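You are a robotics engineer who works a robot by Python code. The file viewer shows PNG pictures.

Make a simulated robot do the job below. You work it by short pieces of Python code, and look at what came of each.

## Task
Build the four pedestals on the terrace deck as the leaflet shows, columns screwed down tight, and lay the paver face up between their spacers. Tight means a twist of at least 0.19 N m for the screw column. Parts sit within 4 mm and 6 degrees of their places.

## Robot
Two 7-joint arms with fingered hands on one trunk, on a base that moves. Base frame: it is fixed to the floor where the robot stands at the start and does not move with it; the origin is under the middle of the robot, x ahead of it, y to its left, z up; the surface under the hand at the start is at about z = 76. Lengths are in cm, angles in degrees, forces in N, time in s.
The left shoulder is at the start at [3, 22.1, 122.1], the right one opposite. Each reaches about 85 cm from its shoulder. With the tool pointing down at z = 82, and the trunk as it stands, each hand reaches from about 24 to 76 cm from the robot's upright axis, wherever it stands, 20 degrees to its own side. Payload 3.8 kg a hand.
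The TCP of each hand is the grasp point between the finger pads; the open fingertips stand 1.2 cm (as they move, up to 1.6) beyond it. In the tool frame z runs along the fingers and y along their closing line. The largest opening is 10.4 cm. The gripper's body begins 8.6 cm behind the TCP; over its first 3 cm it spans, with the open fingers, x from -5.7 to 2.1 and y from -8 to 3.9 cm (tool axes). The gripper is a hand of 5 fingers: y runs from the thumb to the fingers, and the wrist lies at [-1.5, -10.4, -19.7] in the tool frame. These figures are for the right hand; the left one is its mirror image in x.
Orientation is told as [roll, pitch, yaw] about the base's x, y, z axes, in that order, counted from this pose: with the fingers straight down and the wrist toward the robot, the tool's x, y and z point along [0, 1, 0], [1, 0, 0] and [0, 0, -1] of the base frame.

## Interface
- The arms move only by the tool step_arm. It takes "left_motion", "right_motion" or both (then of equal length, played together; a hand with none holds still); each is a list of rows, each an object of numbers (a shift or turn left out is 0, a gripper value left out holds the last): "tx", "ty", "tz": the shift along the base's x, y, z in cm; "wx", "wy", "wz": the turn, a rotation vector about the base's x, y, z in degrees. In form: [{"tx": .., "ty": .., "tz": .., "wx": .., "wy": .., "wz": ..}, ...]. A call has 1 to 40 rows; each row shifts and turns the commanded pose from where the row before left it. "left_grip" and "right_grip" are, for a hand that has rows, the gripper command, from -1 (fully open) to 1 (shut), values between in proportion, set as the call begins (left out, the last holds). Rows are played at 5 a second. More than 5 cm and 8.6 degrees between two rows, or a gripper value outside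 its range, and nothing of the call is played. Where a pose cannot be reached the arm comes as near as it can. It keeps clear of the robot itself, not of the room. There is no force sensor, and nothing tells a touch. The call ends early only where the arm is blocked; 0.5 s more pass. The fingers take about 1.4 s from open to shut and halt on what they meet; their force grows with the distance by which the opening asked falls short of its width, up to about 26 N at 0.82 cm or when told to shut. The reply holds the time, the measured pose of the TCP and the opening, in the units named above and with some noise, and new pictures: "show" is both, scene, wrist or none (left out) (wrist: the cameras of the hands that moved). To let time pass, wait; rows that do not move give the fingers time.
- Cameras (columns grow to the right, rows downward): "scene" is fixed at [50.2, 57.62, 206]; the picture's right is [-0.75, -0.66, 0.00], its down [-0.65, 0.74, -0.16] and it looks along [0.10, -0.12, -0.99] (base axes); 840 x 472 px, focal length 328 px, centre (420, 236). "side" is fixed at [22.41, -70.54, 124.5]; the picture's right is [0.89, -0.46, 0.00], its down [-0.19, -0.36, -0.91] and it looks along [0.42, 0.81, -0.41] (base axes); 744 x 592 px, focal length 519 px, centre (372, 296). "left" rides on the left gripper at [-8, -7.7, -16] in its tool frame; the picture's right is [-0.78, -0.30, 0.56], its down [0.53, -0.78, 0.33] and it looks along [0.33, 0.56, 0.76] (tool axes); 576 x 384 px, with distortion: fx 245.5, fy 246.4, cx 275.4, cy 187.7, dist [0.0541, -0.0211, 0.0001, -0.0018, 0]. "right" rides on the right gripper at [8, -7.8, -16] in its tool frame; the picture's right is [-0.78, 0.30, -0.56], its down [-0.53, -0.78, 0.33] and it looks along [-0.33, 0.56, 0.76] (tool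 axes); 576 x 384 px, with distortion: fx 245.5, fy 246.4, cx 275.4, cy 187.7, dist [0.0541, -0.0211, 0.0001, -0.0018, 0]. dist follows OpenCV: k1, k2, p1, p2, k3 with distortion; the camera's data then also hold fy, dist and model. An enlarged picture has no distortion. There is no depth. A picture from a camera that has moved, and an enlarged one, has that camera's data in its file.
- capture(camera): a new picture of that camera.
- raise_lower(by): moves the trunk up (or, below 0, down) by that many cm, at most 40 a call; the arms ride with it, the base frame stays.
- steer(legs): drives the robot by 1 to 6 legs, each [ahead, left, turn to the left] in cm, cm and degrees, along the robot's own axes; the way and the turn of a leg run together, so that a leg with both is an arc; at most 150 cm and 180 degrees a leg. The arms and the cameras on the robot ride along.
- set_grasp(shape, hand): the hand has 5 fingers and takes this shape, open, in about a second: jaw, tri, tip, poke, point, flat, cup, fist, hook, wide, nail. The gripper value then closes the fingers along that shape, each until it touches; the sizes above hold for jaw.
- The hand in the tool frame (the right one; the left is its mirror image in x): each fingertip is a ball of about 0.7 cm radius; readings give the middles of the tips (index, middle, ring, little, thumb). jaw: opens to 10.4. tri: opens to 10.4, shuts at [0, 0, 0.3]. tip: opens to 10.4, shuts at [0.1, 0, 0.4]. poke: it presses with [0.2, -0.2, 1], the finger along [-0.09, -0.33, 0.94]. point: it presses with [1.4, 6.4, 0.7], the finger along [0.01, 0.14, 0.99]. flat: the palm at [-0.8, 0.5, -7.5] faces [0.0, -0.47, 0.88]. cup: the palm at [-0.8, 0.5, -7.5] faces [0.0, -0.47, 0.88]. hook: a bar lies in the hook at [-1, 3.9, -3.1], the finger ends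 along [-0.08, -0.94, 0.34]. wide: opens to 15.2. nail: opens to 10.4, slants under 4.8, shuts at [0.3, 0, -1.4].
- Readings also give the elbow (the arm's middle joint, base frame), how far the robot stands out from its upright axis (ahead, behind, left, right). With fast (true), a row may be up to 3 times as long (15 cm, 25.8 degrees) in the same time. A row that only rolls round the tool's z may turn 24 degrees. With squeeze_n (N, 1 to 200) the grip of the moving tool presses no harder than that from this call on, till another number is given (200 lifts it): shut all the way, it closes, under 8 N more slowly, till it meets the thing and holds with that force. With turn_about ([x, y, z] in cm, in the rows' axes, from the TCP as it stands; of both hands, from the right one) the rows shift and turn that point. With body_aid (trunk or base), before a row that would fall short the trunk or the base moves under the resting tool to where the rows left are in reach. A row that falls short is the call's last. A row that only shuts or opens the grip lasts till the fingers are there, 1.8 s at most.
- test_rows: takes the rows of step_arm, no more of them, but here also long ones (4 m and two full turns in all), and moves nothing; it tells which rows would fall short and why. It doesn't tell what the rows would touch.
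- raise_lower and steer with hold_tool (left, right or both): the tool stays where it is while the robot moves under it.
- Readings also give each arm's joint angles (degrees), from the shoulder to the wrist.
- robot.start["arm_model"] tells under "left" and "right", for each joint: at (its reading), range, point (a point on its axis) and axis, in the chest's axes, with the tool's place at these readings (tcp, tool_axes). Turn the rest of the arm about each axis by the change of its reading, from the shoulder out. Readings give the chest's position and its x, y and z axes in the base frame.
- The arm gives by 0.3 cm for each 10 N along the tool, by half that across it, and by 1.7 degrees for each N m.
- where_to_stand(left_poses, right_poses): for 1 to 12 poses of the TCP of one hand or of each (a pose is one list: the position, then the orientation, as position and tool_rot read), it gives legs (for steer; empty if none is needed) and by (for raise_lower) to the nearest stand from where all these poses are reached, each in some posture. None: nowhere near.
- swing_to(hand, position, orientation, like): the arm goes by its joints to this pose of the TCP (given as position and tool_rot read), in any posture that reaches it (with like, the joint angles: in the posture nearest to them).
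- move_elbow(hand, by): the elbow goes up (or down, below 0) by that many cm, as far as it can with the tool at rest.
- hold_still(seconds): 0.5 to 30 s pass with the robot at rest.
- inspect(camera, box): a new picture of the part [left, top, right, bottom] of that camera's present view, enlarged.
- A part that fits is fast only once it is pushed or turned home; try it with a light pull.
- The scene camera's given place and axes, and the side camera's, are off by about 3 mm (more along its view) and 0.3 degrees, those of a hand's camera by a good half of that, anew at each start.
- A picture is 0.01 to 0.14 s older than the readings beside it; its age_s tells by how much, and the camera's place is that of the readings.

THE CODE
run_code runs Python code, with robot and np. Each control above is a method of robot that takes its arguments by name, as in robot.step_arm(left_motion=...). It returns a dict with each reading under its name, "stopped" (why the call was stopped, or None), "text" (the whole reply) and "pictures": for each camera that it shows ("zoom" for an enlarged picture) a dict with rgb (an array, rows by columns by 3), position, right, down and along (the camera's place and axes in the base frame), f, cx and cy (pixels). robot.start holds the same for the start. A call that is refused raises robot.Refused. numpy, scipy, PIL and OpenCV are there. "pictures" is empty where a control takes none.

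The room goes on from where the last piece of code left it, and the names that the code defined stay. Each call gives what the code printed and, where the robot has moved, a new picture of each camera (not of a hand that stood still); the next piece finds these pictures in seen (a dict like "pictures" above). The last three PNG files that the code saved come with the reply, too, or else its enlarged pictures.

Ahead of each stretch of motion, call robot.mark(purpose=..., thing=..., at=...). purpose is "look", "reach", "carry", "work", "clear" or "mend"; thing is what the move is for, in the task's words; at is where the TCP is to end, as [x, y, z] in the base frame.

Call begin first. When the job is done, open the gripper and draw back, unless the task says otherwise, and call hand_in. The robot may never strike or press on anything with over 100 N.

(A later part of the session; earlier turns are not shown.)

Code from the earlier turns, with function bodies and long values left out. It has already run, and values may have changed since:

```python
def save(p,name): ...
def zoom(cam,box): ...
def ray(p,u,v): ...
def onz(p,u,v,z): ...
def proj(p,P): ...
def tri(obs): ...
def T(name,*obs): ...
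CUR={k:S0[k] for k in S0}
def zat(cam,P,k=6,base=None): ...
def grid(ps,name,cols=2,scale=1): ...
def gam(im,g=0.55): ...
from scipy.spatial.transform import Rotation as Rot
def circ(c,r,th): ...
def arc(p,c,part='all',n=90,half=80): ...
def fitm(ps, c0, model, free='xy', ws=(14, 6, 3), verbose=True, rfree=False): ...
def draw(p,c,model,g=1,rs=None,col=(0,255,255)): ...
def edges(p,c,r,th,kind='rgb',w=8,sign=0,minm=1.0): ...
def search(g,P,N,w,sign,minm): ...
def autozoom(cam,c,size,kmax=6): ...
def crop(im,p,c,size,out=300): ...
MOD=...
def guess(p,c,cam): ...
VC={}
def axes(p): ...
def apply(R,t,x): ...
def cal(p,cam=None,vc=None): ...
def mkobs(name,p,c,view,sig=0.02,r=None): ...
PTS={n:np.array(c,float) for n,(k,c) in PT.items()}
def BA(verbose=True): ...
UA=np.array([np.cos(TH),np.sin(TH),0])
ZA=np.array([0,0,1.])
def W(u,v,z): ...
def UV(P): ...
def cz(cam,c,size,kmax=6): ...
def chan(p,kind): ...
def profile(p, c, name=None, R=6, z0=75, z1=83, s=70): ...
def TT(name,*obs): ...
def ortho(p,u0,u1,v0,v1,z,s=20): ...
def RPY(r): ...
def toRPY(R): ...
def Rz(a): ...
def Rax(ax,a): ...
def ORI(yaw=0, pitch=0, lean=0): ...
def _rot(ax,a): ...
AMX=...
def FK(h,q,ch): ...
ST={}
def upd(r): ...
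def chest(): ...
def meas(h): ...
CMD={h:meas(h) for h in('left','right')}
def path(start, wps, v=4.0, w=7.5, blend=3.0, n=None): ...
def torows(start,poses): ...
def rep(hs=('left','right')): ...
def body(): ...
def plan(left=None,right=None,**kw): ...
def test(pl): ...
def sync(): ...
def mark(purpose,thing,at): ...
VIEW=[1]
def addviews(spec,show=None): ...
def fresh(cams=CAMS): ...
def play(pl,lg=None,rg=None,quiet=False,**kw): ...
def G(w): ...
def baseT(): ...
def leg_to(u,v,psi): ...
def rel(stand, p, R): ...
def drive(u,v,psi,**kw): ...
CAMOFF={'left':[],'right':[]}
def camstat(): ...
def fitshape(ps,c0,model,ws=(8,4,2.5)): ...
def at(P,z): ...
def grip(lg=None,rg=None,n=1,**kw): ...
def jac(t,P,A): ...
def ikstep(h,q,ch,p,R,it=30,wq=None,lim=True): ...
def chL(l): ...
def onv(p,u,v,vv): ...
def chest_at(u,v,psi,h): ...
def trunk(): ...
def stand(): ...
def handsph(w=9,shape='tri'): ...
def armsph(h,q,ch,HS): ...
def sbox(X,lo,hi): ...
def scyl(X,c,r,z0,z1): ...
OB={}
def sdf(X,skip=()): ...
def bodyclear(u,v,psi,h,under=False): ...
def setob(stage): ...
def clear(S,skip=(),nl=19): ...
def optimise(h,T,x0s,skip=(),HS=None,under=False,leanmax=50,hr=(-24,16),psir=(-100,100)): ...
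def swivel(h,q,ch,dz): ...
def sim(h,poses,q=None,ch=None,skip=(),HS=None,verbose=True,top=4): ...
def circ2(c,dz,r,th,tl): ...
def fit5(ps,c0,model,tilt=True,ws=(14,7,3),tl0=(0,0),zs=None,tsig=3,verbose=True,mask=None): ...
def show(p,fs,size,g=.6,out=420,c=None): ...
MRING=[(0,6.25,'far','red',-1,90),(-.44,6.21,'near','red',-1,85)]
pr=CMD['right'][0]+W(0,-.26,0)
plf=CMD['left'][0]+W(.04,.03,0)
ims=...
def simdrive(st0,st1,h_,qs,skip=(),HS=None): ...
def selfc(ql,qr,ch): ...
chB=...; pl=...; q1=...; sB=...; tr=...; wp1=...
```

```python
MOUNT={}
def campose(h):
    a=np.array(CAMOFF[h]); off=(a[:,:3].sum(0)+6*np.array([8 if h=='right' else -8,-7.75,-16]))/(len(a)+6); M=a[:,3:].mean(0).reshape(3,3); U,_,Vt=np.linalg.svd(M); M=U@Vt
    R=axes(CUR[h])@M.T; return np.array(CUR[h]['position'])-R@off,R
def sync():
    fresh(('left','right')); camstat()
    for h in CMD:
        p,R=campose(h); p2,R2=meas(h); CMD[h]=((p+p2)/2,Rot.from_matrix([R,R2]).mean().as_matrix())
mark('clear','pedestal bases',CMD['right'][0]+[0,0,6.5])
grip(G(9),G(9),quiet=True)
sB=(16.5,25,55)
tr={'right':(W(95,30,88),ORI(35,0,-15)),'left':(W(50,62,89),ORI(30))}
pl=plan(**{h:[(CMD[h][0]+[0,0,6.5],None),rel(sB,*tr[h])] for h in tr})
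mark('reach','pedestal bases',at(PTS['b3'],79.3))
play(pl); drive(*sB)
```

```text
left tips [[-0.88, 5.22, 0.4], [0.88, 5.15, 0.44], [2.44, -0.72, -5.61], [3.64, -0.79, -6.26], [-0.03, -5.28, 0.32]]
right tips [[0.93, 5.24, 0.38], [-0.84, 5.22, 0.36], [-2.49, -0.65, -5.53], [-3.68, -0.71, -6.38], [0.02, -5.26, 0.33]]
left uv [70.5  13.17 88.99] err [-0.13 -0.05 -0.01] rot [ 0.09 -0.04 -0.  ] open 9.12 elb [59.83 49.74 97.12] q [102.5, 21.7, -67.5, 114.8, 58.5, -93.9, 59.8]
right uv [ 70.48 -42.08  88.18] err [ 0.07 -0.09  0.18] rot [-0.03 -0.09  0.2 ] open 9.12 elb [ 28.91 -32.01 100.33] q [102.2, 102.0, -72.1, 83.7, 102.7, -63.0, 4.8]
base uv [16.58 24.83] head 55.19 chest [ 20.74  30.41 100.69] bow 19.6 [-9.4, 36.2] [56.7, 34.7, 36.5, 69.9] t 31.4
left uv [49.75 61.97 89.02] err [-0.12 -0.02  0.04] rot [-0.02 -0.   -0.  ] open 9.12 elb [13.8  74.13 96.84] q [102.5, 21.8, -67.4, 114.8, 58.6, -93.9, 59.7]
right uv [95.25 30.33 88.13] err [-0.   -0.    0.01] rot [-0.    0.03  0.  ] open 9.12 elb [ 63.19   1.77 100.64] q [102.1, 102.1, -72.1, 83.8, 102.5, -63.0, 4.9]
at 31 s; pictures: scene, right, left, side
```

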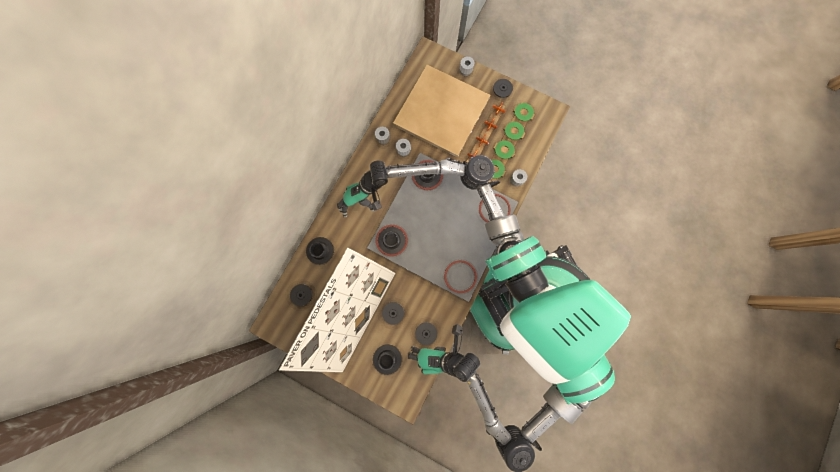

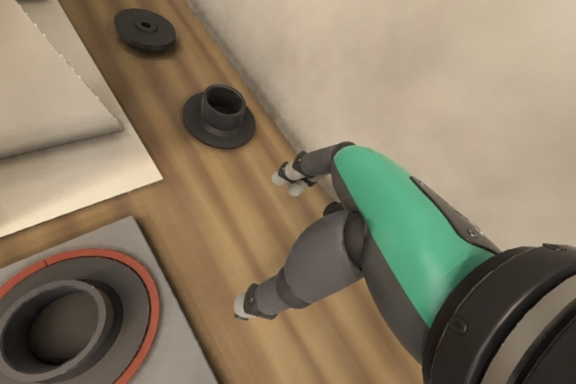

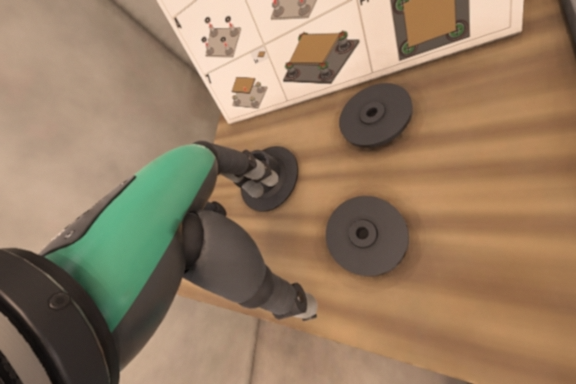

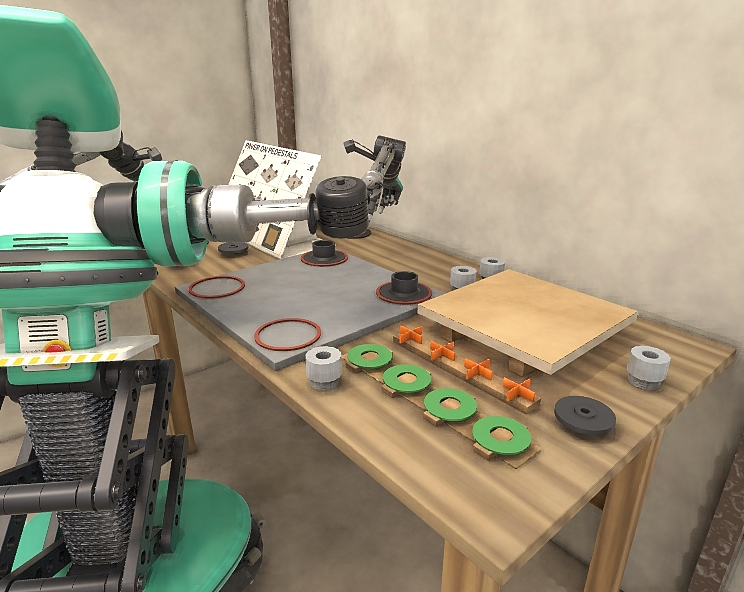

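```python
fresh()
for n in('b3','b4'): PTS[n][2]=76.55
MOD['ring']=[(0,6.25,'far','red',-1,100),(0,5.57,'near','red',1,100)]
addviews(dict(right='b3 h4',left='h2 h3'),'a.png'); BA()
for n in('FR','FL','NR','NL','b3','b4','h2','h3','h4'): print(n,UV(PTS[n]))
for h in('left','right'): print(h,VC.get((h,VIEW[0])))
grid([zoom('left',[275,10,385,90]),zoom('left',[375,0,495,70]),zoom('right',[0,0,200,200]),zoom('right',[0,230,180,384])],'b.png')
```

```text
b3 right [0.02 0.07] 144 161 0.36 True
h4 right [0.09 0.04] 73 90 0.52 True
h2 left [0.13 0.2 ] 79 90 0.41 True
h3 left [0.17 0.19] 75 90 0.47 True
scene [-0.16 -0.    0.13 -0.03 -0.22 -0.36] sd [0.06 0.07 0.06 0.16 0.16 0.16]
side [ 0.23 -0.12  0.03 -0.02 -0.25  0.25] sd [0.02 0.05 0.03 0.13 0.13 0.15]
left [-0.01  0.08  0.11  0.07  0.06  0.01] sd [0.06 0.06 0.06 0.1  0.09 0.12]
right [-0.15 -0.18  0.03 -0.13 -0.01 -0.14] sd [0.07 0.07 0.06 0.1  0.09 0.13]
rms 0.015 bad []
pt sd [0.1  0.1  0.14]
FR [80.67  2.99 78.37]
FL [80.7  33.42 78.37]
NR [50.25  3.04 78.37]
NL [50.28 33.45 78.37]
b3 [104.24  50.25  76.62]
b4 [60.66 74.11 76.62]
h2 [66.75 57.89 78.18]
h3 [52.08 58.69 78.18]
h4 [101.47  68.42  78.18]
left [-0.02  0.03  0.01  0.03  0.03 -0.03]
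right [ 0.01  0.   -0.02  0.01 -0.01 -0.  ]
at 31 s; pictures: a.png, b.png
```

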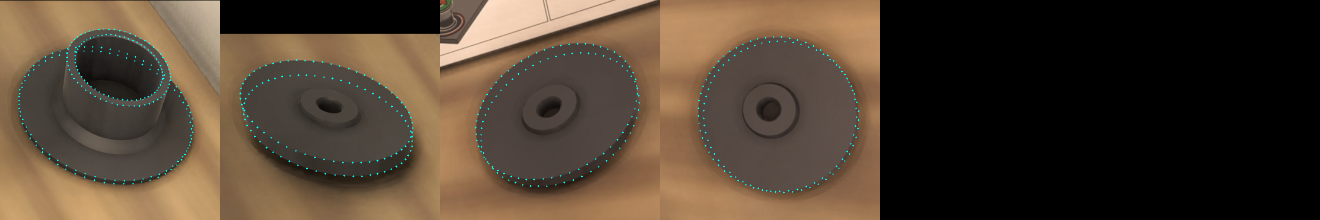

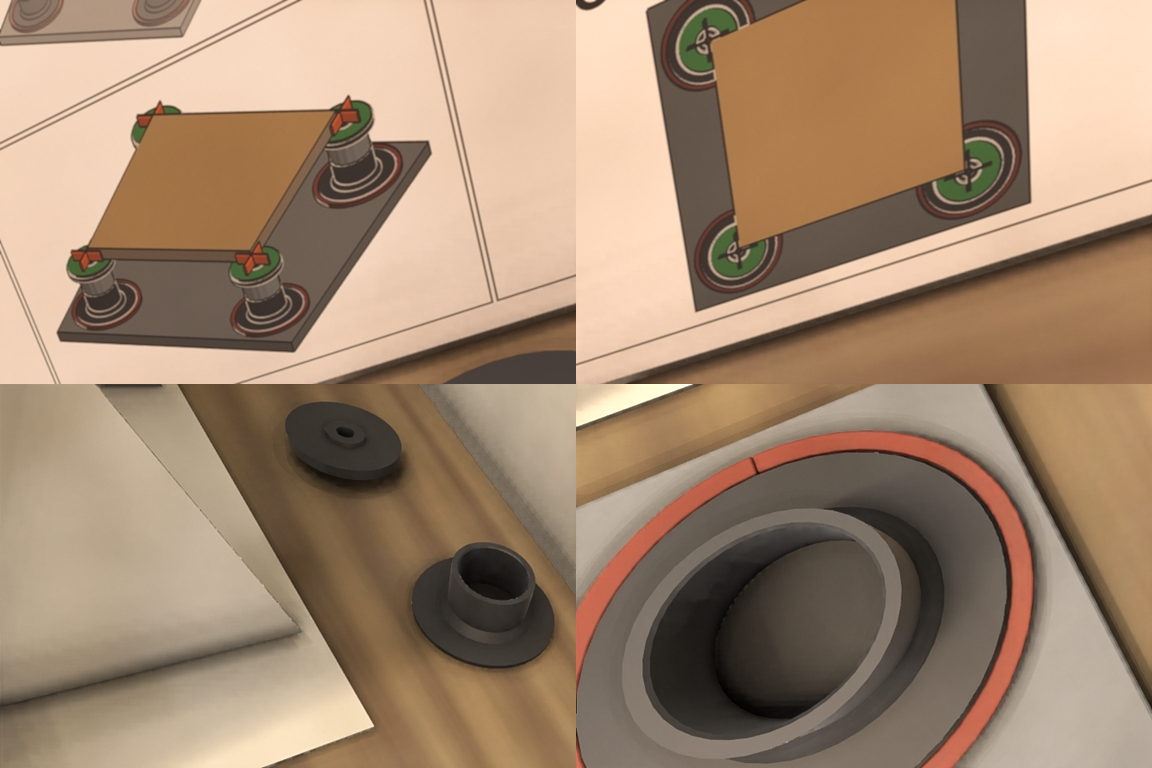

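```python
def tipat(P,z,R,d=.33): return at(P,z)-d*R[:,2]
Rr=ORI(35,0,-15); Rl=ORI(20); g3=tipat(PTS['b3'],79.0,Rr); g4=tipat(PTS['b4'],79.0,Rl)
pl=plan(right=[(g3+W(-.5,-9,4.7),Rr),(g3+[0,0,3.7],None),(g3,None)],left=[(g4+W(-2,-2,6.5),Rl),(g4+[0,0,3.7],None),(g4,None)],v=2.5)
good=True
for h in pl: sim(h,pl[h],skip=('b3','b4')); good&=min(v[0] for v in sim.last['worst'].values())>1.2 and sim.last['err']<.1
if good:
    play(pl)
    if all(np.linalg.norm(meas(h)[0]-CMD[h][0])<.5 for h in CMD): grip(1,1,squeeze_n=14)
```

```text
left err 0.0 q [ 96.  13. -72.  76.  58. -67.  26.] margin 22 j6 el [18. 72. 94.] [('wedge', (7.1, 33, 11)), ('leaf', (7.2, 33, 11)), ('table', (7.4, 27, 11)), ('deck', (23.6, 27, 0))]
right err 0.0 q [101.  55. -72.  33.  95. -56.  -3.] margin 30 j4 el [70. 24. 98.] [('wall', (1.7, 42, 11)), ('leaf', (3.5, 24, 7)), ('wedge', (6.8, 24, 11)), ('table', (7.2, 23, 11))]
left uv [60.53 74.13 79.4 ] err [-0.12  0.02  0.07] rot [ 0.28  0.1  -0.01] open 9.12 elb [17.96 71.88 93.37] q [96.1, 13.0, -71.3, 77.3, 57.0, -68.4, 26.6]
right uv [104.23  50.23  79.47] err [-0.06  0.04  0.15] rot [-0.09  0.3   0.09] open 9.12 elb [70.4  24.05 97.51] q [102.1, 54.9, -72.7, 32.5, 95.2, -56.2, -3.0]
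left uv [60.64 74.01 79.39] err [-0.02 -0.1   0.06] rot [ 0.28  0.1  -0.01] open 5.17 elb [17.78 71.8  93.35] q [96.1, 12.9, -71.3, 77.2, 57.0, -68.5, 26.5]
right uv [104.24  50.22  79.47] err [-0.05  0.04  0.15] rot [-0.09  0.3   0.09] open 5.51 elb [70.4  24.05 97.51] q [102.1, 54.9, -72.7, 32.5, 95.2, -56.2, -3.0]
left tips [[-0.88, 2.67, 0.4], [0.86, 2.84, 0.34], [2.43, -0.66, -5.66], [3.58, -0.82, -6.25], [0.02, -3.94, 0.36]]
right tips [[0.94, 3.0, 0.51], [-0.84, 3.35, 0.41], [-2.47, -0.67, -5.51], [-3.56, -0.79, -6.18], [0.0, -4.02, 0.34]]
at 37 s; pictures: scene, right, left, side
```

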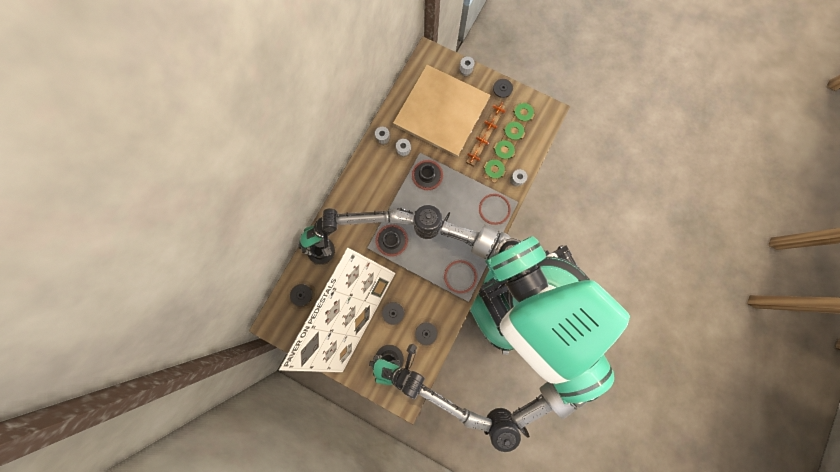

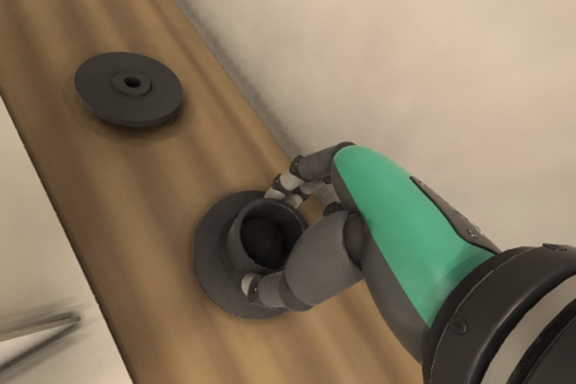

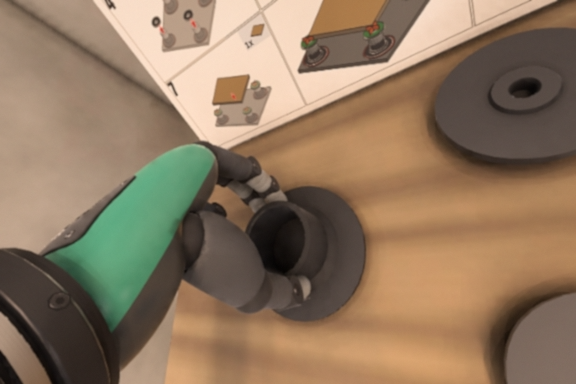

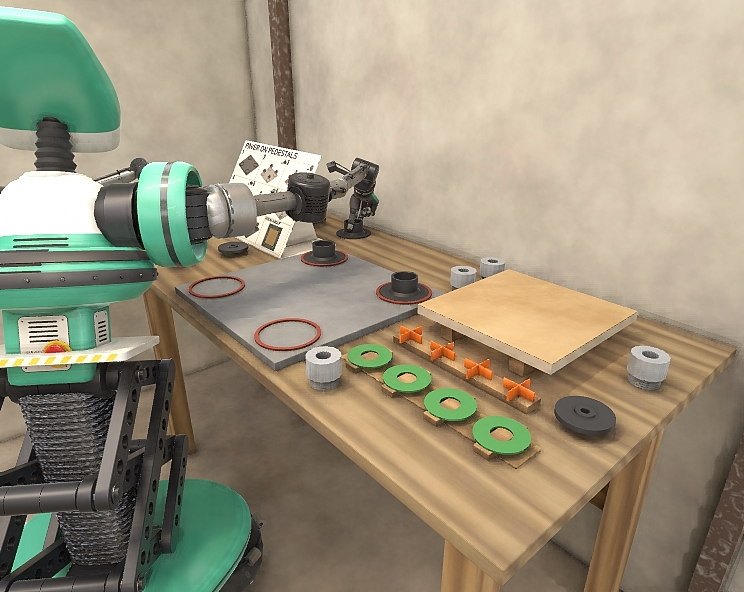

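```python
def selfclear(h,q,ch,HS):
    S,t,R,P=armsph(h,q,ch,HS); arm=S[:15]; hand=S[19+1:]
    d=(np.linalg.norm(arm[:,None,:3]-hand[None,:,:3],axis=2)-arm[:,None,3]-hand[None,:,3]).min()
    B=np.array([[0,0,0,13],[0,0,-12,17],[3,0,22,12],[10,0,19,8]],float); B[:,:3]=B[:,:3]@ch[1].T+ch[0]
    X=S[4:]; d2=(np.linalg.norm(X[:,None,:3]-B[None,:,:3],axis=2)-X[:,None,3]-B[None,:,3]).min()
    return d,d2
def yawrange(h,T,ch,q0,y0=0,dz=0,skip=(),step=8,mc=1.0):
    HS=handsph(8); q,e,P=ikstep(h,q0,ch,T,ORI(y0),it=60)
    if e>.1: return None
    if dz: q=swivel(h,q,ch,dz)
    out=[]
    for sg in(1,-1):
        qq=q.copy(); y=y0; why='end'
        while abs(y-y0)<260:
            q2,e,P=ikstep(h,qq,ch,T,ORI(y+sg*step),it=12); d,d2=selfclear(h,q2,ch,HS); C=clear(armsph(h,q2,ch,HS)[0],skip); k=min(C,key=lambda k:C[k].min())
            rng=AMX[h]['rng']; mg=np.minimum(q2-rng[:,0],rng[:,1]-q2)
            if e>.1 or mg.min()<3: why='j%d'%(mg.argmin()+1); break
            if abs(q2-qq).max()>4*step: why='fast'; break
            if d<.5: why='self'; break
            if d2<1: why='body'; break
            if C[k].min()<mc: why=k; break
            qq=q2; y+=sg*step
        out.append((y,why))
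    return out,UV(FK(h,q,ch)[2][3]).round(0)
q0=np.array([50,30,-40,90,30,-75,25.])
for hh in(0,15):
  for u,v in[(0,18),(10,18),(18,18),(10,5),(10,30)]:
    print(hh,u,v,[yawrange('right',at(PTS['NR'],84.7),chest_at(u,v,0,hh),q0,dz=dz,skip=('NR',)) for dz in(0,14)])
```

```text
0 0 18 [([(96, 'self'), (-64, 'j6')], array([ 15., -20., 101.])), ([(200, 'j7'), (-88, 'j6')], array([ 23., -25., 114.]))]
0 10 18 [([(104, 'self'), (-64, 'body')], array([ 20., -24., 102.])), ([(232, 'j7'), (-56, 'j6')], array([ 30., -28., 115.]))]
0 18 18 [None, None]
0 10 5 [([(120, 'self'), (-32, 'j6')], array([ 25., -27.,  97.])), ([(232, 'j7'), (-48, 'j6')], array([ 37., -31., 111.]))]
0 10 30 [([(96, 'self'), (-64, 'j6')], array([ 15., -19., 110.])), ([(0, 'j3'), (0, 'j3')], array([ 23., -20., 123.]))]
15 0 18 [([(96, 'j4'), (-96, 'j2')], array([ 13., -16., 113.])), ([(56, 'j3'), (-96, 'j4')], array([ 25., -17., 127.]))]
15 10 18 [([(200, 'j7'), (-136, 'j6')], array([ 16., -20., 113.])), ([(208, 'j3'), (-112, 'j7')], array([ 33., -21., 127.]))]
15 18 18 [([(240, 'j7'), (-104, 'j6')], array([ 20., -23., 115.])), ([(16, 'j3'), (-104, 'j7')], array([ 42., -21., 128.]))]
15 10 5 [([(160, 'j4'), (-64, 'body')], array([ 20., -24., 111.])), ([(144, 'j3'), (-112, 'j2')], array([ 36., -24., 124.]))]
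15 10 30 [([(192, 'j7'), (-136, 'j6')], array([ 14., -14., 117.])), ([(264, 'end'), (-112, 'j7')], array([ 29., -14., 131.]))]
at 37 s; pictures: none, as the robot has not moved
```

```python
for n in('b3','b4'): OB.pop(n,None)
for n in('h2','h3'): OB[n]=(UV(PTS[n]),4.2,76,78.5)
sC=(10,18,0)
HB=np.vstack([handsph(5.2),[[4*np.cos(a),4*np.sin(a),2.2,1.4] for a in np.arange(0,6.2,.785)]])
pr=CMD['right'][0]; plf=CMD['left'][0]
wp=dict(right=[(pr+[0,0,3.5],None),(pr+W(-1,-11,6),None),(W(92,30,88),None),(W(75,31,89),ORI(45,0,-15))],left=[(plf+[0,0,4],None),(W(54,72,87),None),(W(40,72,88),ORI(45))])
pl=plan(**wp,v=3.5); q1={h:sim(h,pl[h],HS=HB,top=5) for h in pl}; print(len(pl['left']),selfc(q1['left'],q1['right'],chest()),[selfclear(h,q1[h],chest(),HB) for h in q1])
simdrive(stand(),sC,-20,q1,HS=HB)
for h in q1:
    q=q1[h]; p,R=FK(h,q,chest_at(*sC,-20))[:2]; print(UV(p))
    for hh in range(-20,11,2): q,e,P=ikstep(h,q,chest_at(*sC,hh),p,R)
    print(e,q.round(0),UV(P[3]))
    n,Rn=('NR',ORI(0,0,-15)) if h=='right' else ('NL',ORI(0))
    sim(h,path((p,R),[(at(PTS[n],86),Rn),(at(PTS[n],82.5),None)]),q,chest_at(*sC,10),HS=HB)
```

```text
left err 0.0 q [ 98.  44. -62. 125.  60. -95.  61.] margin 19 j4 el [ 2. 75. 96.] [('table', (6.5, 47, 0)), ('h3', (6.8, 53, 5)), ('wedge', (7.1, 48, 0)), ('leaf', (7.6, 48, 0)), ('h2', (7.7, 46, 0))]
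right err 0.0 q [107. 129. -72. 128. 107. -62.  16.] margin 15 j4 el [ 52.  -6. 101.] [('wall', (1.7, 42, 0)), ('FL', (2.4, 49, 12)), ('leaf', (3.4, 24, 2)), ('table', (6.3, 50, 0)), ('wedge', (7.1, 24, 0))]
15 36.864582905296075 [(np.float64(2.110786360449465), np.float64(10.53271403790784)), (np.float64(4.189508883780913), np.float64(22.383394392908073))]
drive [ 2.2  9.6 28.3 64. ] [('r:FL', (3.3, 49, np.float64(0.0))), ('r:FR', (5.0, 49, np.float64(0.36))), ('r:paver', (5.8, 49, np.float64(0.57))), ('r:c1', (5.9, 52, np.float64(0.79)))]
[61.96 25.52 88.67]
7.365344238257787e-05 [ 58.  34. -89.  88.  29. -52.  65.] [ 33.1   53.73 119.03]
left err 0.0 q [ 45.  50. -91. 106.   8. -56.  86.] margin 34 j4 el [ 26.  60. 118.] [('deck', (6.6, 46, 5)), ('table', (8.8, 46, 5)), ('FL', (13.5, 49, 0)), ('h3', (15.8, 50, 5))]
[ 48.29 -26.63  89.6 ]
9.474826935266544e-05 [  84.   91. -127.  100.   63.   -8.   45.] [ 12.7  -33.69 130.57]
right err 0.0 q [  66.   51. -119.  105.    2.  -37.  116.] margin 18 j3 el [ 29. -26. 123.] [('c1', (1.1, 50, 5)), ('deck', (5.6, 50, 9)), ('table', (7.8, 50, 9)), ('paver', (18.6, 48, 5))]
at 37 s; pictures: none, as the robot has not moved
```

```python
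mark('carry','pedestal bases',at(PTS['NR'],81))
wp=dict(right=[(pr+[0,0,3.5],None),(pr+W(-1,-11,6.5),None),(W(92,30,89),None),(W(75,31,89.5),ORI(45,0,-15))],left=[(plf+[0,0,4],None),(W(54,72,87),None),(W(42,72,88),ORI(45))])
play(plan(**wp,v=3.5))
if min(ST['left_opening'],ST['right_opening'])>4.5:
    drive(*sC)
    r=robot.raise_lower(by=28,hold_tool='both'); upd(r); print(r['stopped']); body(); rep()
```

```text
left uv [41.93 71.86 88.06] err [-0.07 -0.14  0.06] rot [-0.07  0.07  0.19] open 5.05 elb [ 4.13 75.34 96.66] q [98.9, 40.6, -64.1, 121.2, 58.6, -94.4, 61.6]
right uv [75.2  30.93 89.57] err [ 0.2  -0.07  0.07] rot [ 0.07 -0.21 -0.21] open 4.99 elb [ 51.97  -6.14 101.08] q [107.6, 128.4, -72.3, 128.1, 106.3, -62.5, 15.7]
base uv [10.49 18.34] head 0.09 chest [ 17.05  18.14 100.82] bow 19.5 [-9.5, 36.2] [59.3, 37.6, 45.9, 53.1] t 43.7
left uv [62.98 24.47 88.15] err [-0.07  0.03  0.03] rot [-0.01  0.01  0.02] open 5.04 elb [44.54 57.26 96.29] q [98.9, 40.7, -64.1, 121.3, 58.6, -94.5, 61.5]
right uv [ 48.39 -26.35  89.53] err [ 0.02 -0.05  0.  ] rot [ 0.08 -0.   -0.02] open 4.99 elb [  4.92 -28.54 100.85] q [107.6, 128.4, -72.2, 128.1, 106.5, -62.6, 15.7]
None
base uv [10.5  18.34] head 0.09 chest [  7.84  18.14 130.32] bow 1.1 [-37.5, 8.2] [59.2, 37.6, 41.7, 57.1] t 48.3
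left uv [63.02 24.42 88.06] err [-0.03 -0.02 -0.06] rot [ 0.09 -0.01  0.02] open 4.79 elb [ 34.77  53.29 117.47] q [61.9, 32.1, -89.3, 88.5, 30.8, -54.3, 64.7]
right uv [ 48.4  -26.25  89.46] err [ 0.04  0.05 -0.07] rot [-0.02  0.01  0.18] open 4.99 elb [ 11.31 -33.35 128.95] q [87.3, 95.7, -125.3, 104.0, 70.3, -12.8, 35.2]
at 48 s; pictures: scene, right, left, side
```

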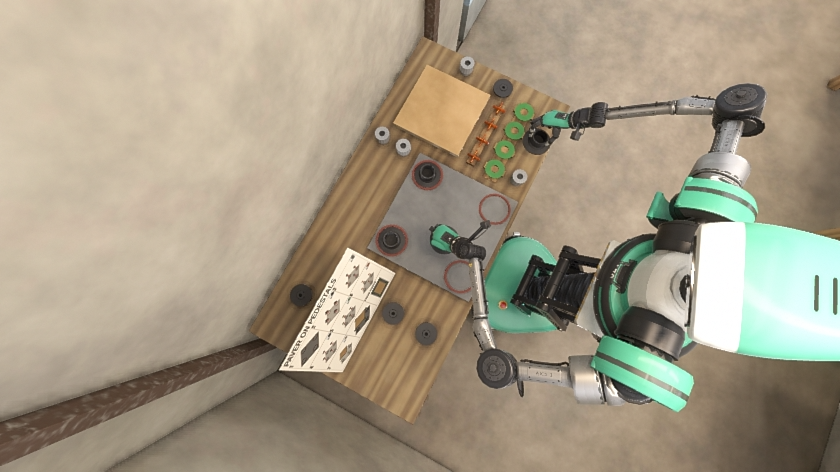

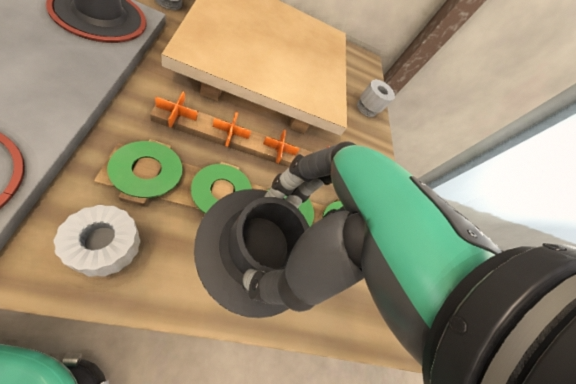

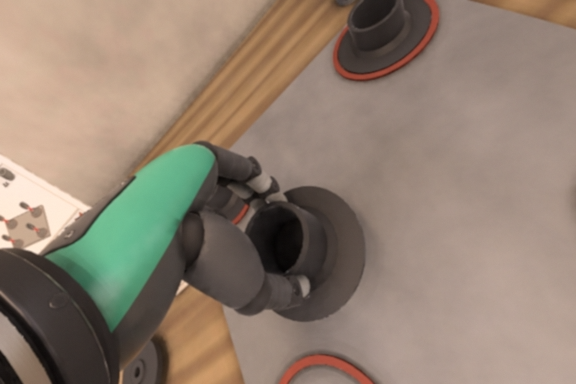

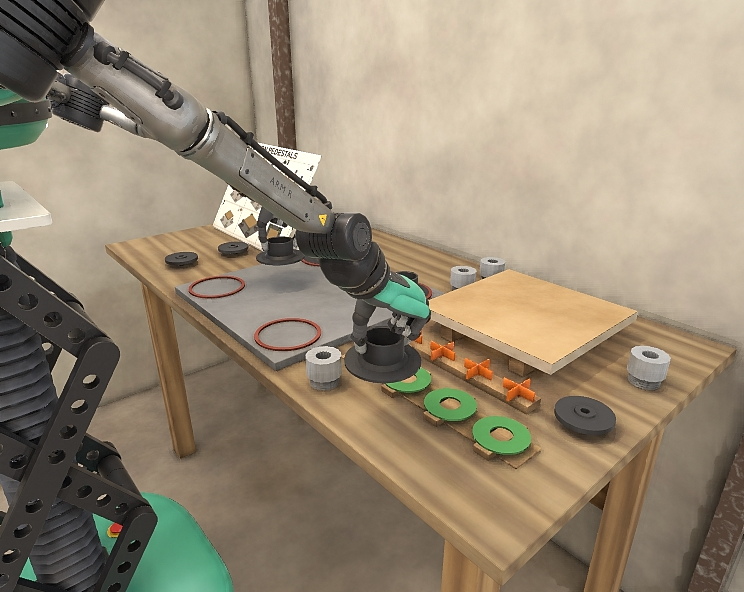

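```python
fresh(); camstat(); print(ST['left_fingertips'],ST['right_fingertips'])
MB3=[(3.7,2.54,'all','log',1),(3.72,3.0,'near','log',-1,60),(0,5.45,'far','log',1,110),(-.37,5.44,'near','log',1,80)]
ims=[];IH={}
for h in('right','left'):
    p0,R=CMD[h]; c=p0+R@np.array([0,-.45,.33])-[0,0,2.45]
    pp=[cz(cam,c+[0,0,1.5],16) for cam in(h,'side','scene')]
    f=fit5(pp[:2],c,MB3,tilt=False,ws=(20,12)); f=fit5(pp,f['c'],MB3,ws=(6,4,2.5))
    IH[h]=(R.T@(f['c']-p0),R.T@Rot.from_rotvec([*f['tl'],0]).as_matrix()@ZA); print(h,IH[h])
    ims+=[show(p,[f],15,out=400,c=f['c']+[0,0,1.2]) for p in pp]
grid(ims,'a.png',3)
```

```text
[[-0.84, 2.61, 0.38], [0.73, 2.79, 0.35], [2.51, -0.42, -6.59], [3.79, -0.65, -7.06], [-0.03, -4.02, 0.2]] [[0.95, 3.04, 0.43], [-0.79, 3.16, 0.37], [-2.52, -0.43, -6.59], [-3.7, -0.57, -7.09], [-0.03, -3.58, 0.28]]
uv [ 48.12 -26.21  86.58] tilt [0. 0.] inl 174 544 sd [0.01 0.01 0.01] [0.01 0.01]
uv [ 48.19 -26.13  86.55] tilt [0.91 0.41] inl 469 707 sd [0. 0. 0.] [0.04 0.05]
right (array([-0.64, -0.21,  2.91]), array([ 0.25,  0.01, -0.97]))
uv [62.69 24.78 85.22] tilt [-0. -0.] inl 183 537 sd [0.01 0.01 0.01] [0.01 0.01]
uv [62.59 24.67 85.3 ] tilt [ 0.22 -0.87] inl 331 577 sd [0.   0.01 0.  ] [0.06 0.05]
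left (array([ 0.14, -0.49,  2.83]), array([-0.01, -0.01, -1.  ]))
at 48 s; pictures: a.png
```

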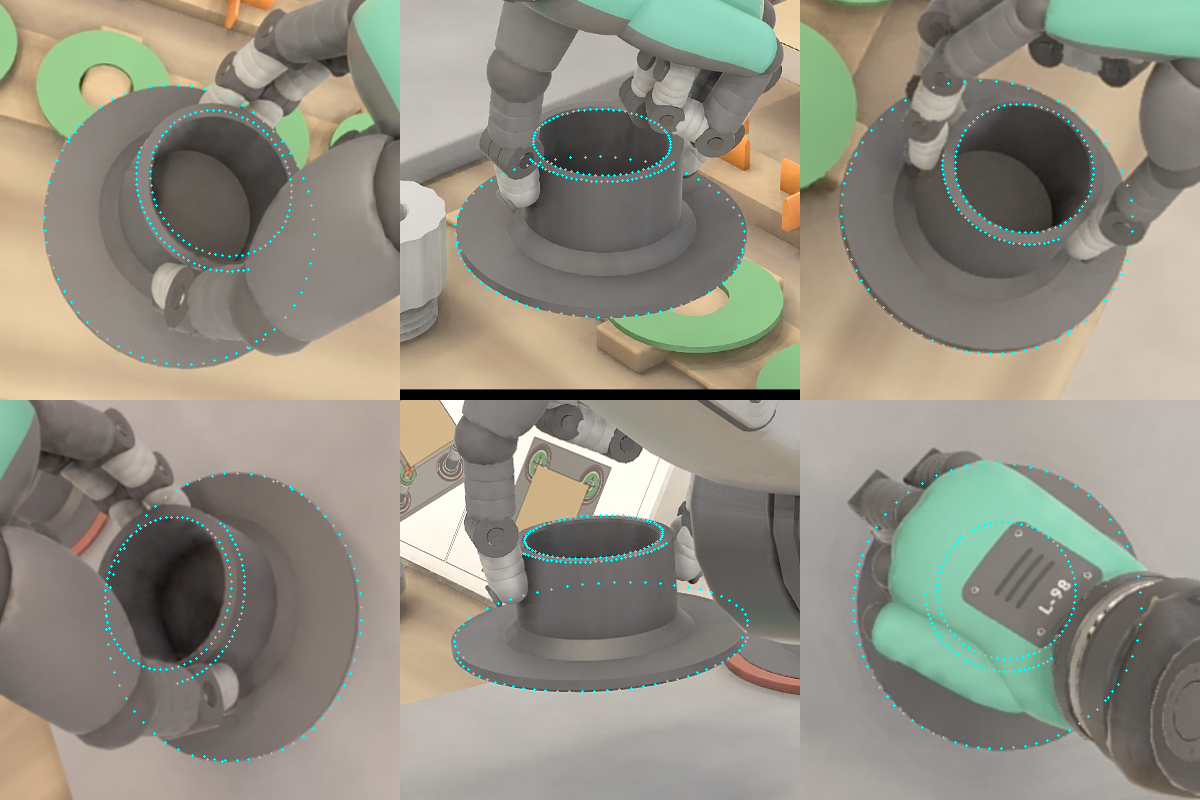

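```python
def tcp_for(h,P,R): return np.asarray(P)-R@IH[h][0]
tg={'right':('NR',ORI(10,0,-15)),'left':('NL',ORI(0))}
wp={h:[(tcp_for(h,at(PTS[n],85 if h=='right' else 83)+W(0,-5 if h=='right' else -1,0),R),R),(tcp_for(h,at(PTS[n],81.5),R),R),(tcp_for(h,at(PTS[n],79.3),R),R)] for h,(n,R) in tg.items()}
pl=plan(**wp,v=3.5)
for h in pl: sim(h,pl[h],HS=HB)
play(pl); fresh(); camstat()
def hoverbase(h,n,cams):
    p0,R=CMD[h]; c=p0+R@IH[h][0]; pp=[cz(cam,c+[0,0,1.2],16) for cam in cams]
    f=fit5(pp,c,[(3.7,2.54,'all','log',1),(3.72,3.0,'near','log',-1,60),(0,5.45,'far','rgb',0,100),(0,5.45,'near','log',-1,70)],ws=(5,3,2),tsig=1)
    fr=fit5(pp[:1],PTS[n],MRING,tilt=False,zs=.02,ws=(6,3,2)); print(n,UV(PTS[n]),'base-ring',UV(f['c']-PTS[n]))
    return f,[show(p,[f,fr],15,out=400,c=f['c']+[0,0,1.2]) for p in pp]
fR,i1=hoverbase('right','NR',('right','side','scene')); fL,i2=hoverbase('left','NL',('left','side','scene')); grid(i1+i2,'a.png',3)
```

```text
left err 0.0 q [ 49.  51. -93. 110.  10. -58.  87.] margin 30 j4 el [ 27.  61. 116.] [('deck', (6.2, 46, 10)), ('table', (8.4, 46, 10)), ('FL', (12.3, 49, 0)), ('h3', (15.9, 50, 10))]
right err 0.0 q [  69.   57. -117.  107.    8.  -28.  101.] margin 17 j3 el [ 28. -27. 122.] [('c1', (2.3, 50, 5)), ('deck', (5.4, 50, 10)), ('table', (7.6, 50, 10)), ('paver', (18.5, 48, 5))]
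left uv [50.78 33.3  82.31] err [ 0.   -0.01  0.18] rot [ 0.1  -0.1   0.19] open 4.8 elb [ 26.62  60.87 116.09] q [47.3, 51.1, -91.3, 109.6, 9.4, -58.7, 85.8]
right uv [50.52  2.95 82.21] err [ 0.05  0.02 -0.06] rot [ 0.03 -0.2  -0.01] open 4.99 elb [ 27.2  -27.24 121.09] q [63.0, 57.8, -110.4, 106.8, 9.9, -28.6, 95.1]
uv [50.32  2.82 79.3 ] tilt [1.09 0.65] inl 528 748 sd [0. 0. 0.] [0.05 0.05]
uv [50.17  3.01 78.41] tilt [0. 0.] inl 57 78 sd [0.   0.01 0.02] [0.01 0.01]
NR [50.25  3.04 78.37] base-ring [ 0.08 -0.21  0.93]
uv [50.32 33.52 79.46] tilt [-0.73  0.12] inl 370 616 sd [0.   0.01 0.  ] [0.04 0.04]
uv [50.26 33.73 78.44] tilt [-0. -0.] inl 52 78 sd [0.01 0.01 0.02] [0.01 0.01]
NL [50.28 33.45 78.37] base-ring [0.04 0.07 1.08]
at 52 s; pictures: scene, right, left, side, a.png
```

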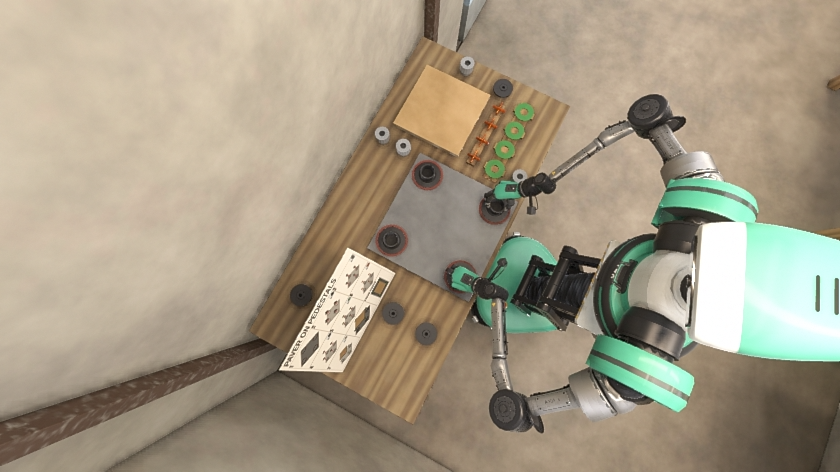

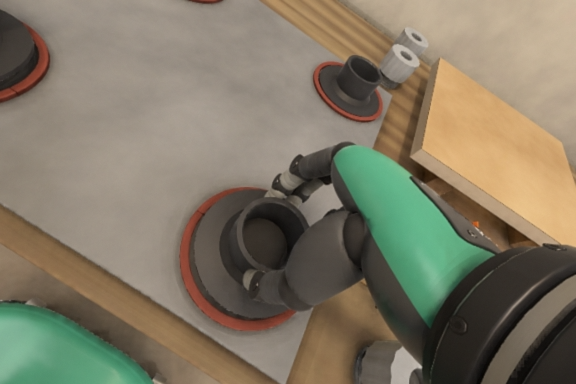

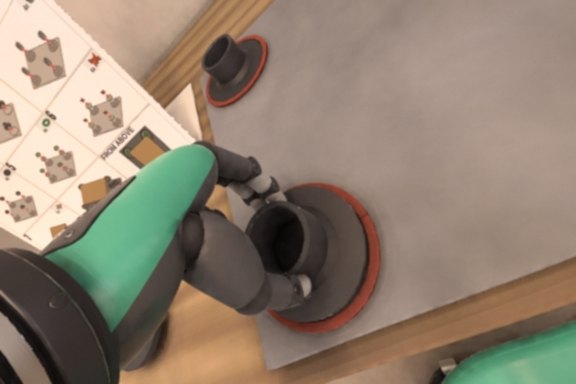

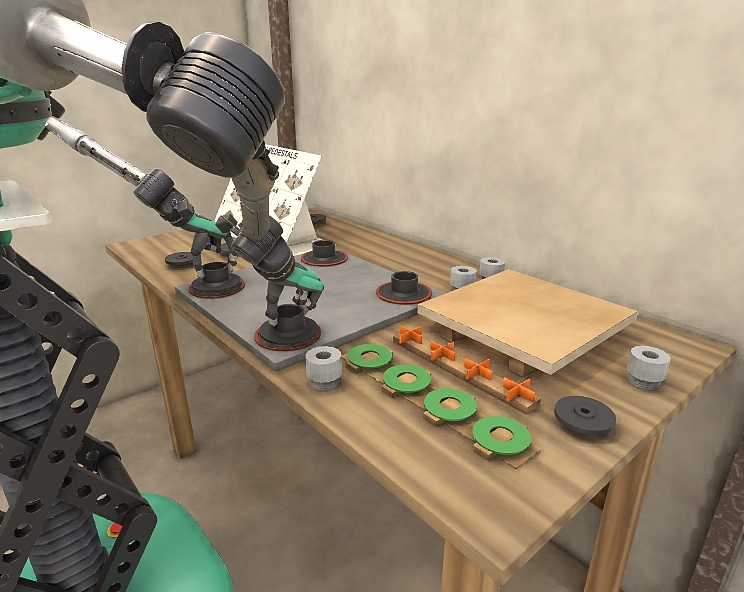

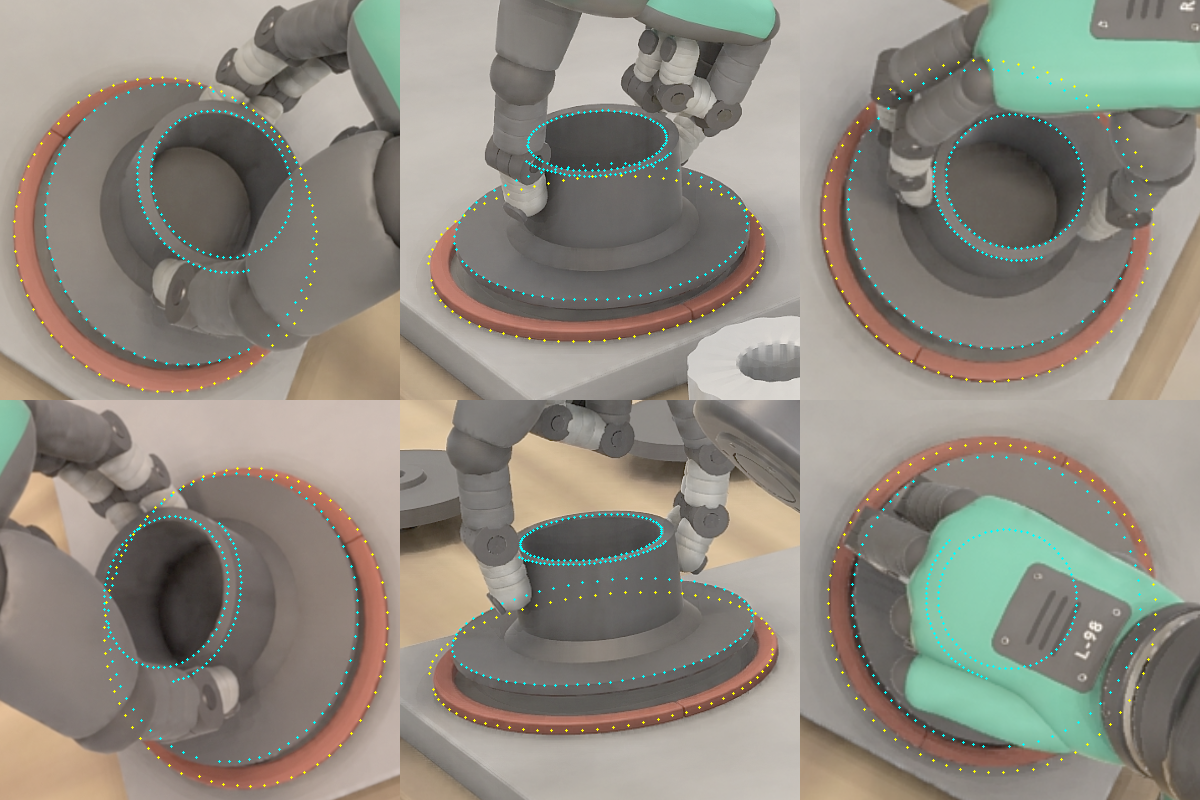

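```python
MOD['ring']=MRING
addviews(dict(right='NR FR c2 c3',left='NL FL')); BA()
for h in('left','right'): print(h,VC.get((h,VIEW[0])))
for n in('FR','FL','NR','NL'): print(n,UV(PTS[n]))
def shifted(p,d): q=dict(p); q['position']=p['position']+d; return q
def hoverbase(h,n,cams):
    p0,R=CMD[h]; c=p0+R@IH[h][0]; pp=[cz(cam,c+[0,0,1.2],16) for cam in cams]
    fr=fit5(pp[:1],PTS[n],MRING,tilt=False,zs=.002,ws=(6,3,2)); pp[0]=shifted(pp[0],PTS[n]-fr['c'])
    f=fit5(pp,c,[(3.7,2.54,'all','log',1),(3.72,3.0,'near','log',-1,60),(0,5.45,'far','rgb',0,100),(0,5.45,'near','log',-1,70)],ws=(5,3,2),tsig=1)
    print(n,'base-ring',UV(f['c']-PTS[n])); return f
fR=hoverbase('right','NR',('right','side','scene')); fL=hoverbase('left','NL',('left','side','scene'))
```

```text
NR right [-0.08 -0.02] 38 59 0.5 True
FR right [ 0.47 -0.04] 30 65 1.07 False
c2 right [-0.06 -0.03] 71 90 0.43 True
c3 right [-0.05 -0.04] 78 90 0.35 True
NL left [0.02 0.26] 30 58 0.89 False
FL left [0.25 0.28] 59 78 0.39 True
scene [-0.16 -0.    0.13 -0.03 -0.24 -0.39] sd [0.06 0.07 0.05 0.16 0.16 0.15]
side [ 0.23 -0.12  0.03  0.   -0.23  0.22] sd [0.02 0.05 0.03 0.12 0.13 0.14]
left [-0.01  0.1   0.14  0.12  0.03  0.02] sd [0.06 0.06 0.06 0.09 0.08 0.11]
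right [-0.16 -0.2   0.02 -0.11 -0.03 -0.12] sd [0.06 0.06 0.06 0.09 0.09 0.11]
rms 0.015 bad []
pt sd [0.1  0.09 0.13]
left [ 0.02  0.09  0.05  0.09 -0.03  0.  ]
right [ 0.01 -0.   -0.    0.01 -0.03  0.02]
FR [80.68  2.98 78.36]
FL [80.71 33.41 78.36]
NR [50.25  3.02 78.36]
NL [50.29 33.44 78.36]
uv [50.2   3.01 78.36] tilt [ 0. -0.] inl 56 77 sd [0.   0.01 0.  ] [0.01 0.01]
uv [50.41  2.84 79.34] tilt [ 1.74 -0.25] inl 592 741 sd [0. 0. 0.] [0.04 0.04]
NR base-ring [ 0.15 -0.18  0.98]
uv [50.29 33.67 78.36] tilt [-0. -0.] inl 44 77 sd [0.01 0.01 0.  ] [0.01 0.01]
uv [50.28 33.38 79.49] tilt [-0.85  0.08] inl 463 665 sd [0. 0. 0.] [0.04 0.04]
NL base-ring [-0.01 -0.06  1.13]
at 52 s; pictures: 284_zoom.png, 285_zoom.png, 286_zoom.png
```

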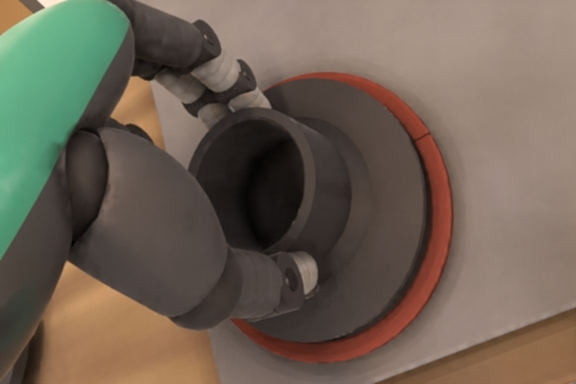

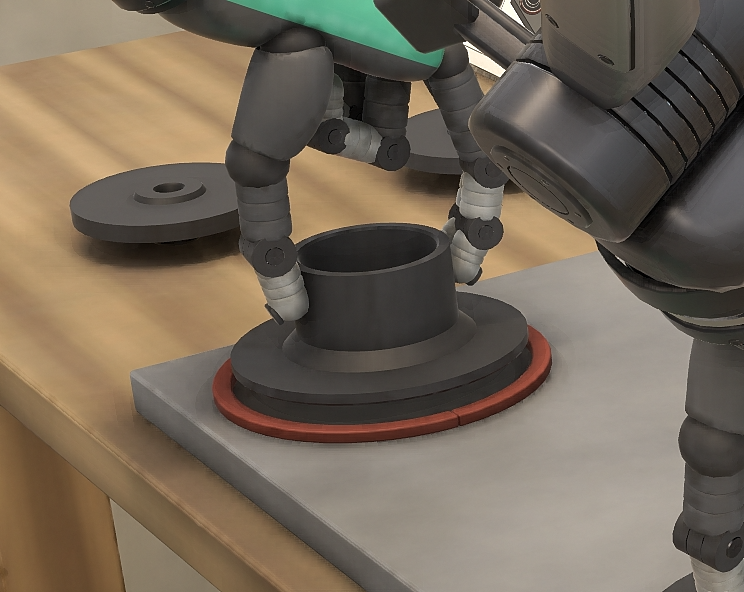

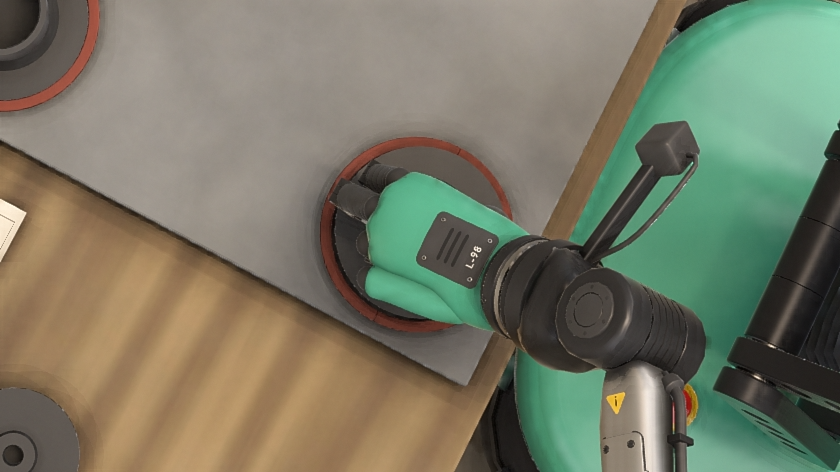

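```python
pr=CMD['right'][0]+W(-.13,.19,0); plf=CMD['left'][0]+W(0,.05,0)
Rr=Rax(UA,-1.2)@CMD['right'][1]; pr=pr+CMD['right'][1]@IH['right'][0]-Rr@IH['right'][0]
pl=plan(right=[(pr-[0,0,.25],Rr),(pr-[0,0,1.12],None)],left=[(plf-[0,0,.3],None),(plf-[0,0,1.27],None)],v=.5,blend=0)
play(pl); fresh(); camstat()
def seated(n,cams,h=None):
    c=at(PTS[n],78.32); pp=[cz(cam,c+[0,0,1.2],16) for cam in cams]
    if h: fr=fit5(pp[:1],PTS[n],MRING,tilt=False,zs=.002,ws=(6,3,2),verbose=False); pp[0]=shifted(pp[0],PTS[n]-fr['c'])
    f=fit5(pp,c,[(3.7,2.54,'all','log',1),(3.72,3.0,'near','log',-1,60)],ws=(6,3,2),tsig=1.5); print(n,UV(f['c']-PTS[n])); return f,[show(p,[f],15,out=400,c=c+[0,0,1.2]) for p in pp]
f1,i1=seated('NR',('right','side','scene'),1); f2,i2=seated('NL',('left','side'),1); grid(i1+i2,'a.png',5)
```

```text
left uv [50.77 33.26 81.13] err [-0.01 -0.1   0.27] rot [ 0.1  -0.2   0.19] open 4.8 elb [ 27.05  60.8  115.81] q [47.7, 50.0, -93.3, 107.5, 8.2, -57.5, 87.6]
right uv [50.31  3.14 81.23] err [-0.04 -0.05  0.08] rot [ 0.1  -0.09 -0.01] open 4.98 elb [ 27.79 -26.34 120.74] q [62.6, 56.0, -111.3, 105.7, 8.0, -29.9, 96.9]
uv [50.12  2.96 78.33] tilt [-0.85  0.77] inl 373 462 sd [0.01 0.01 0.  ] [0.06 0.09]
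NR [-0.13 -0.06 -0.02]
uv [50.17 33.47 78.36] tilt [0.5  0.69] inl 263 311 sd [0.01 0.01 0.  ] [0.07 0.1 ]
NL [-0.12  0.02  0.  ]
at 53 s; pictures: scene, right, left, side, a.png
```

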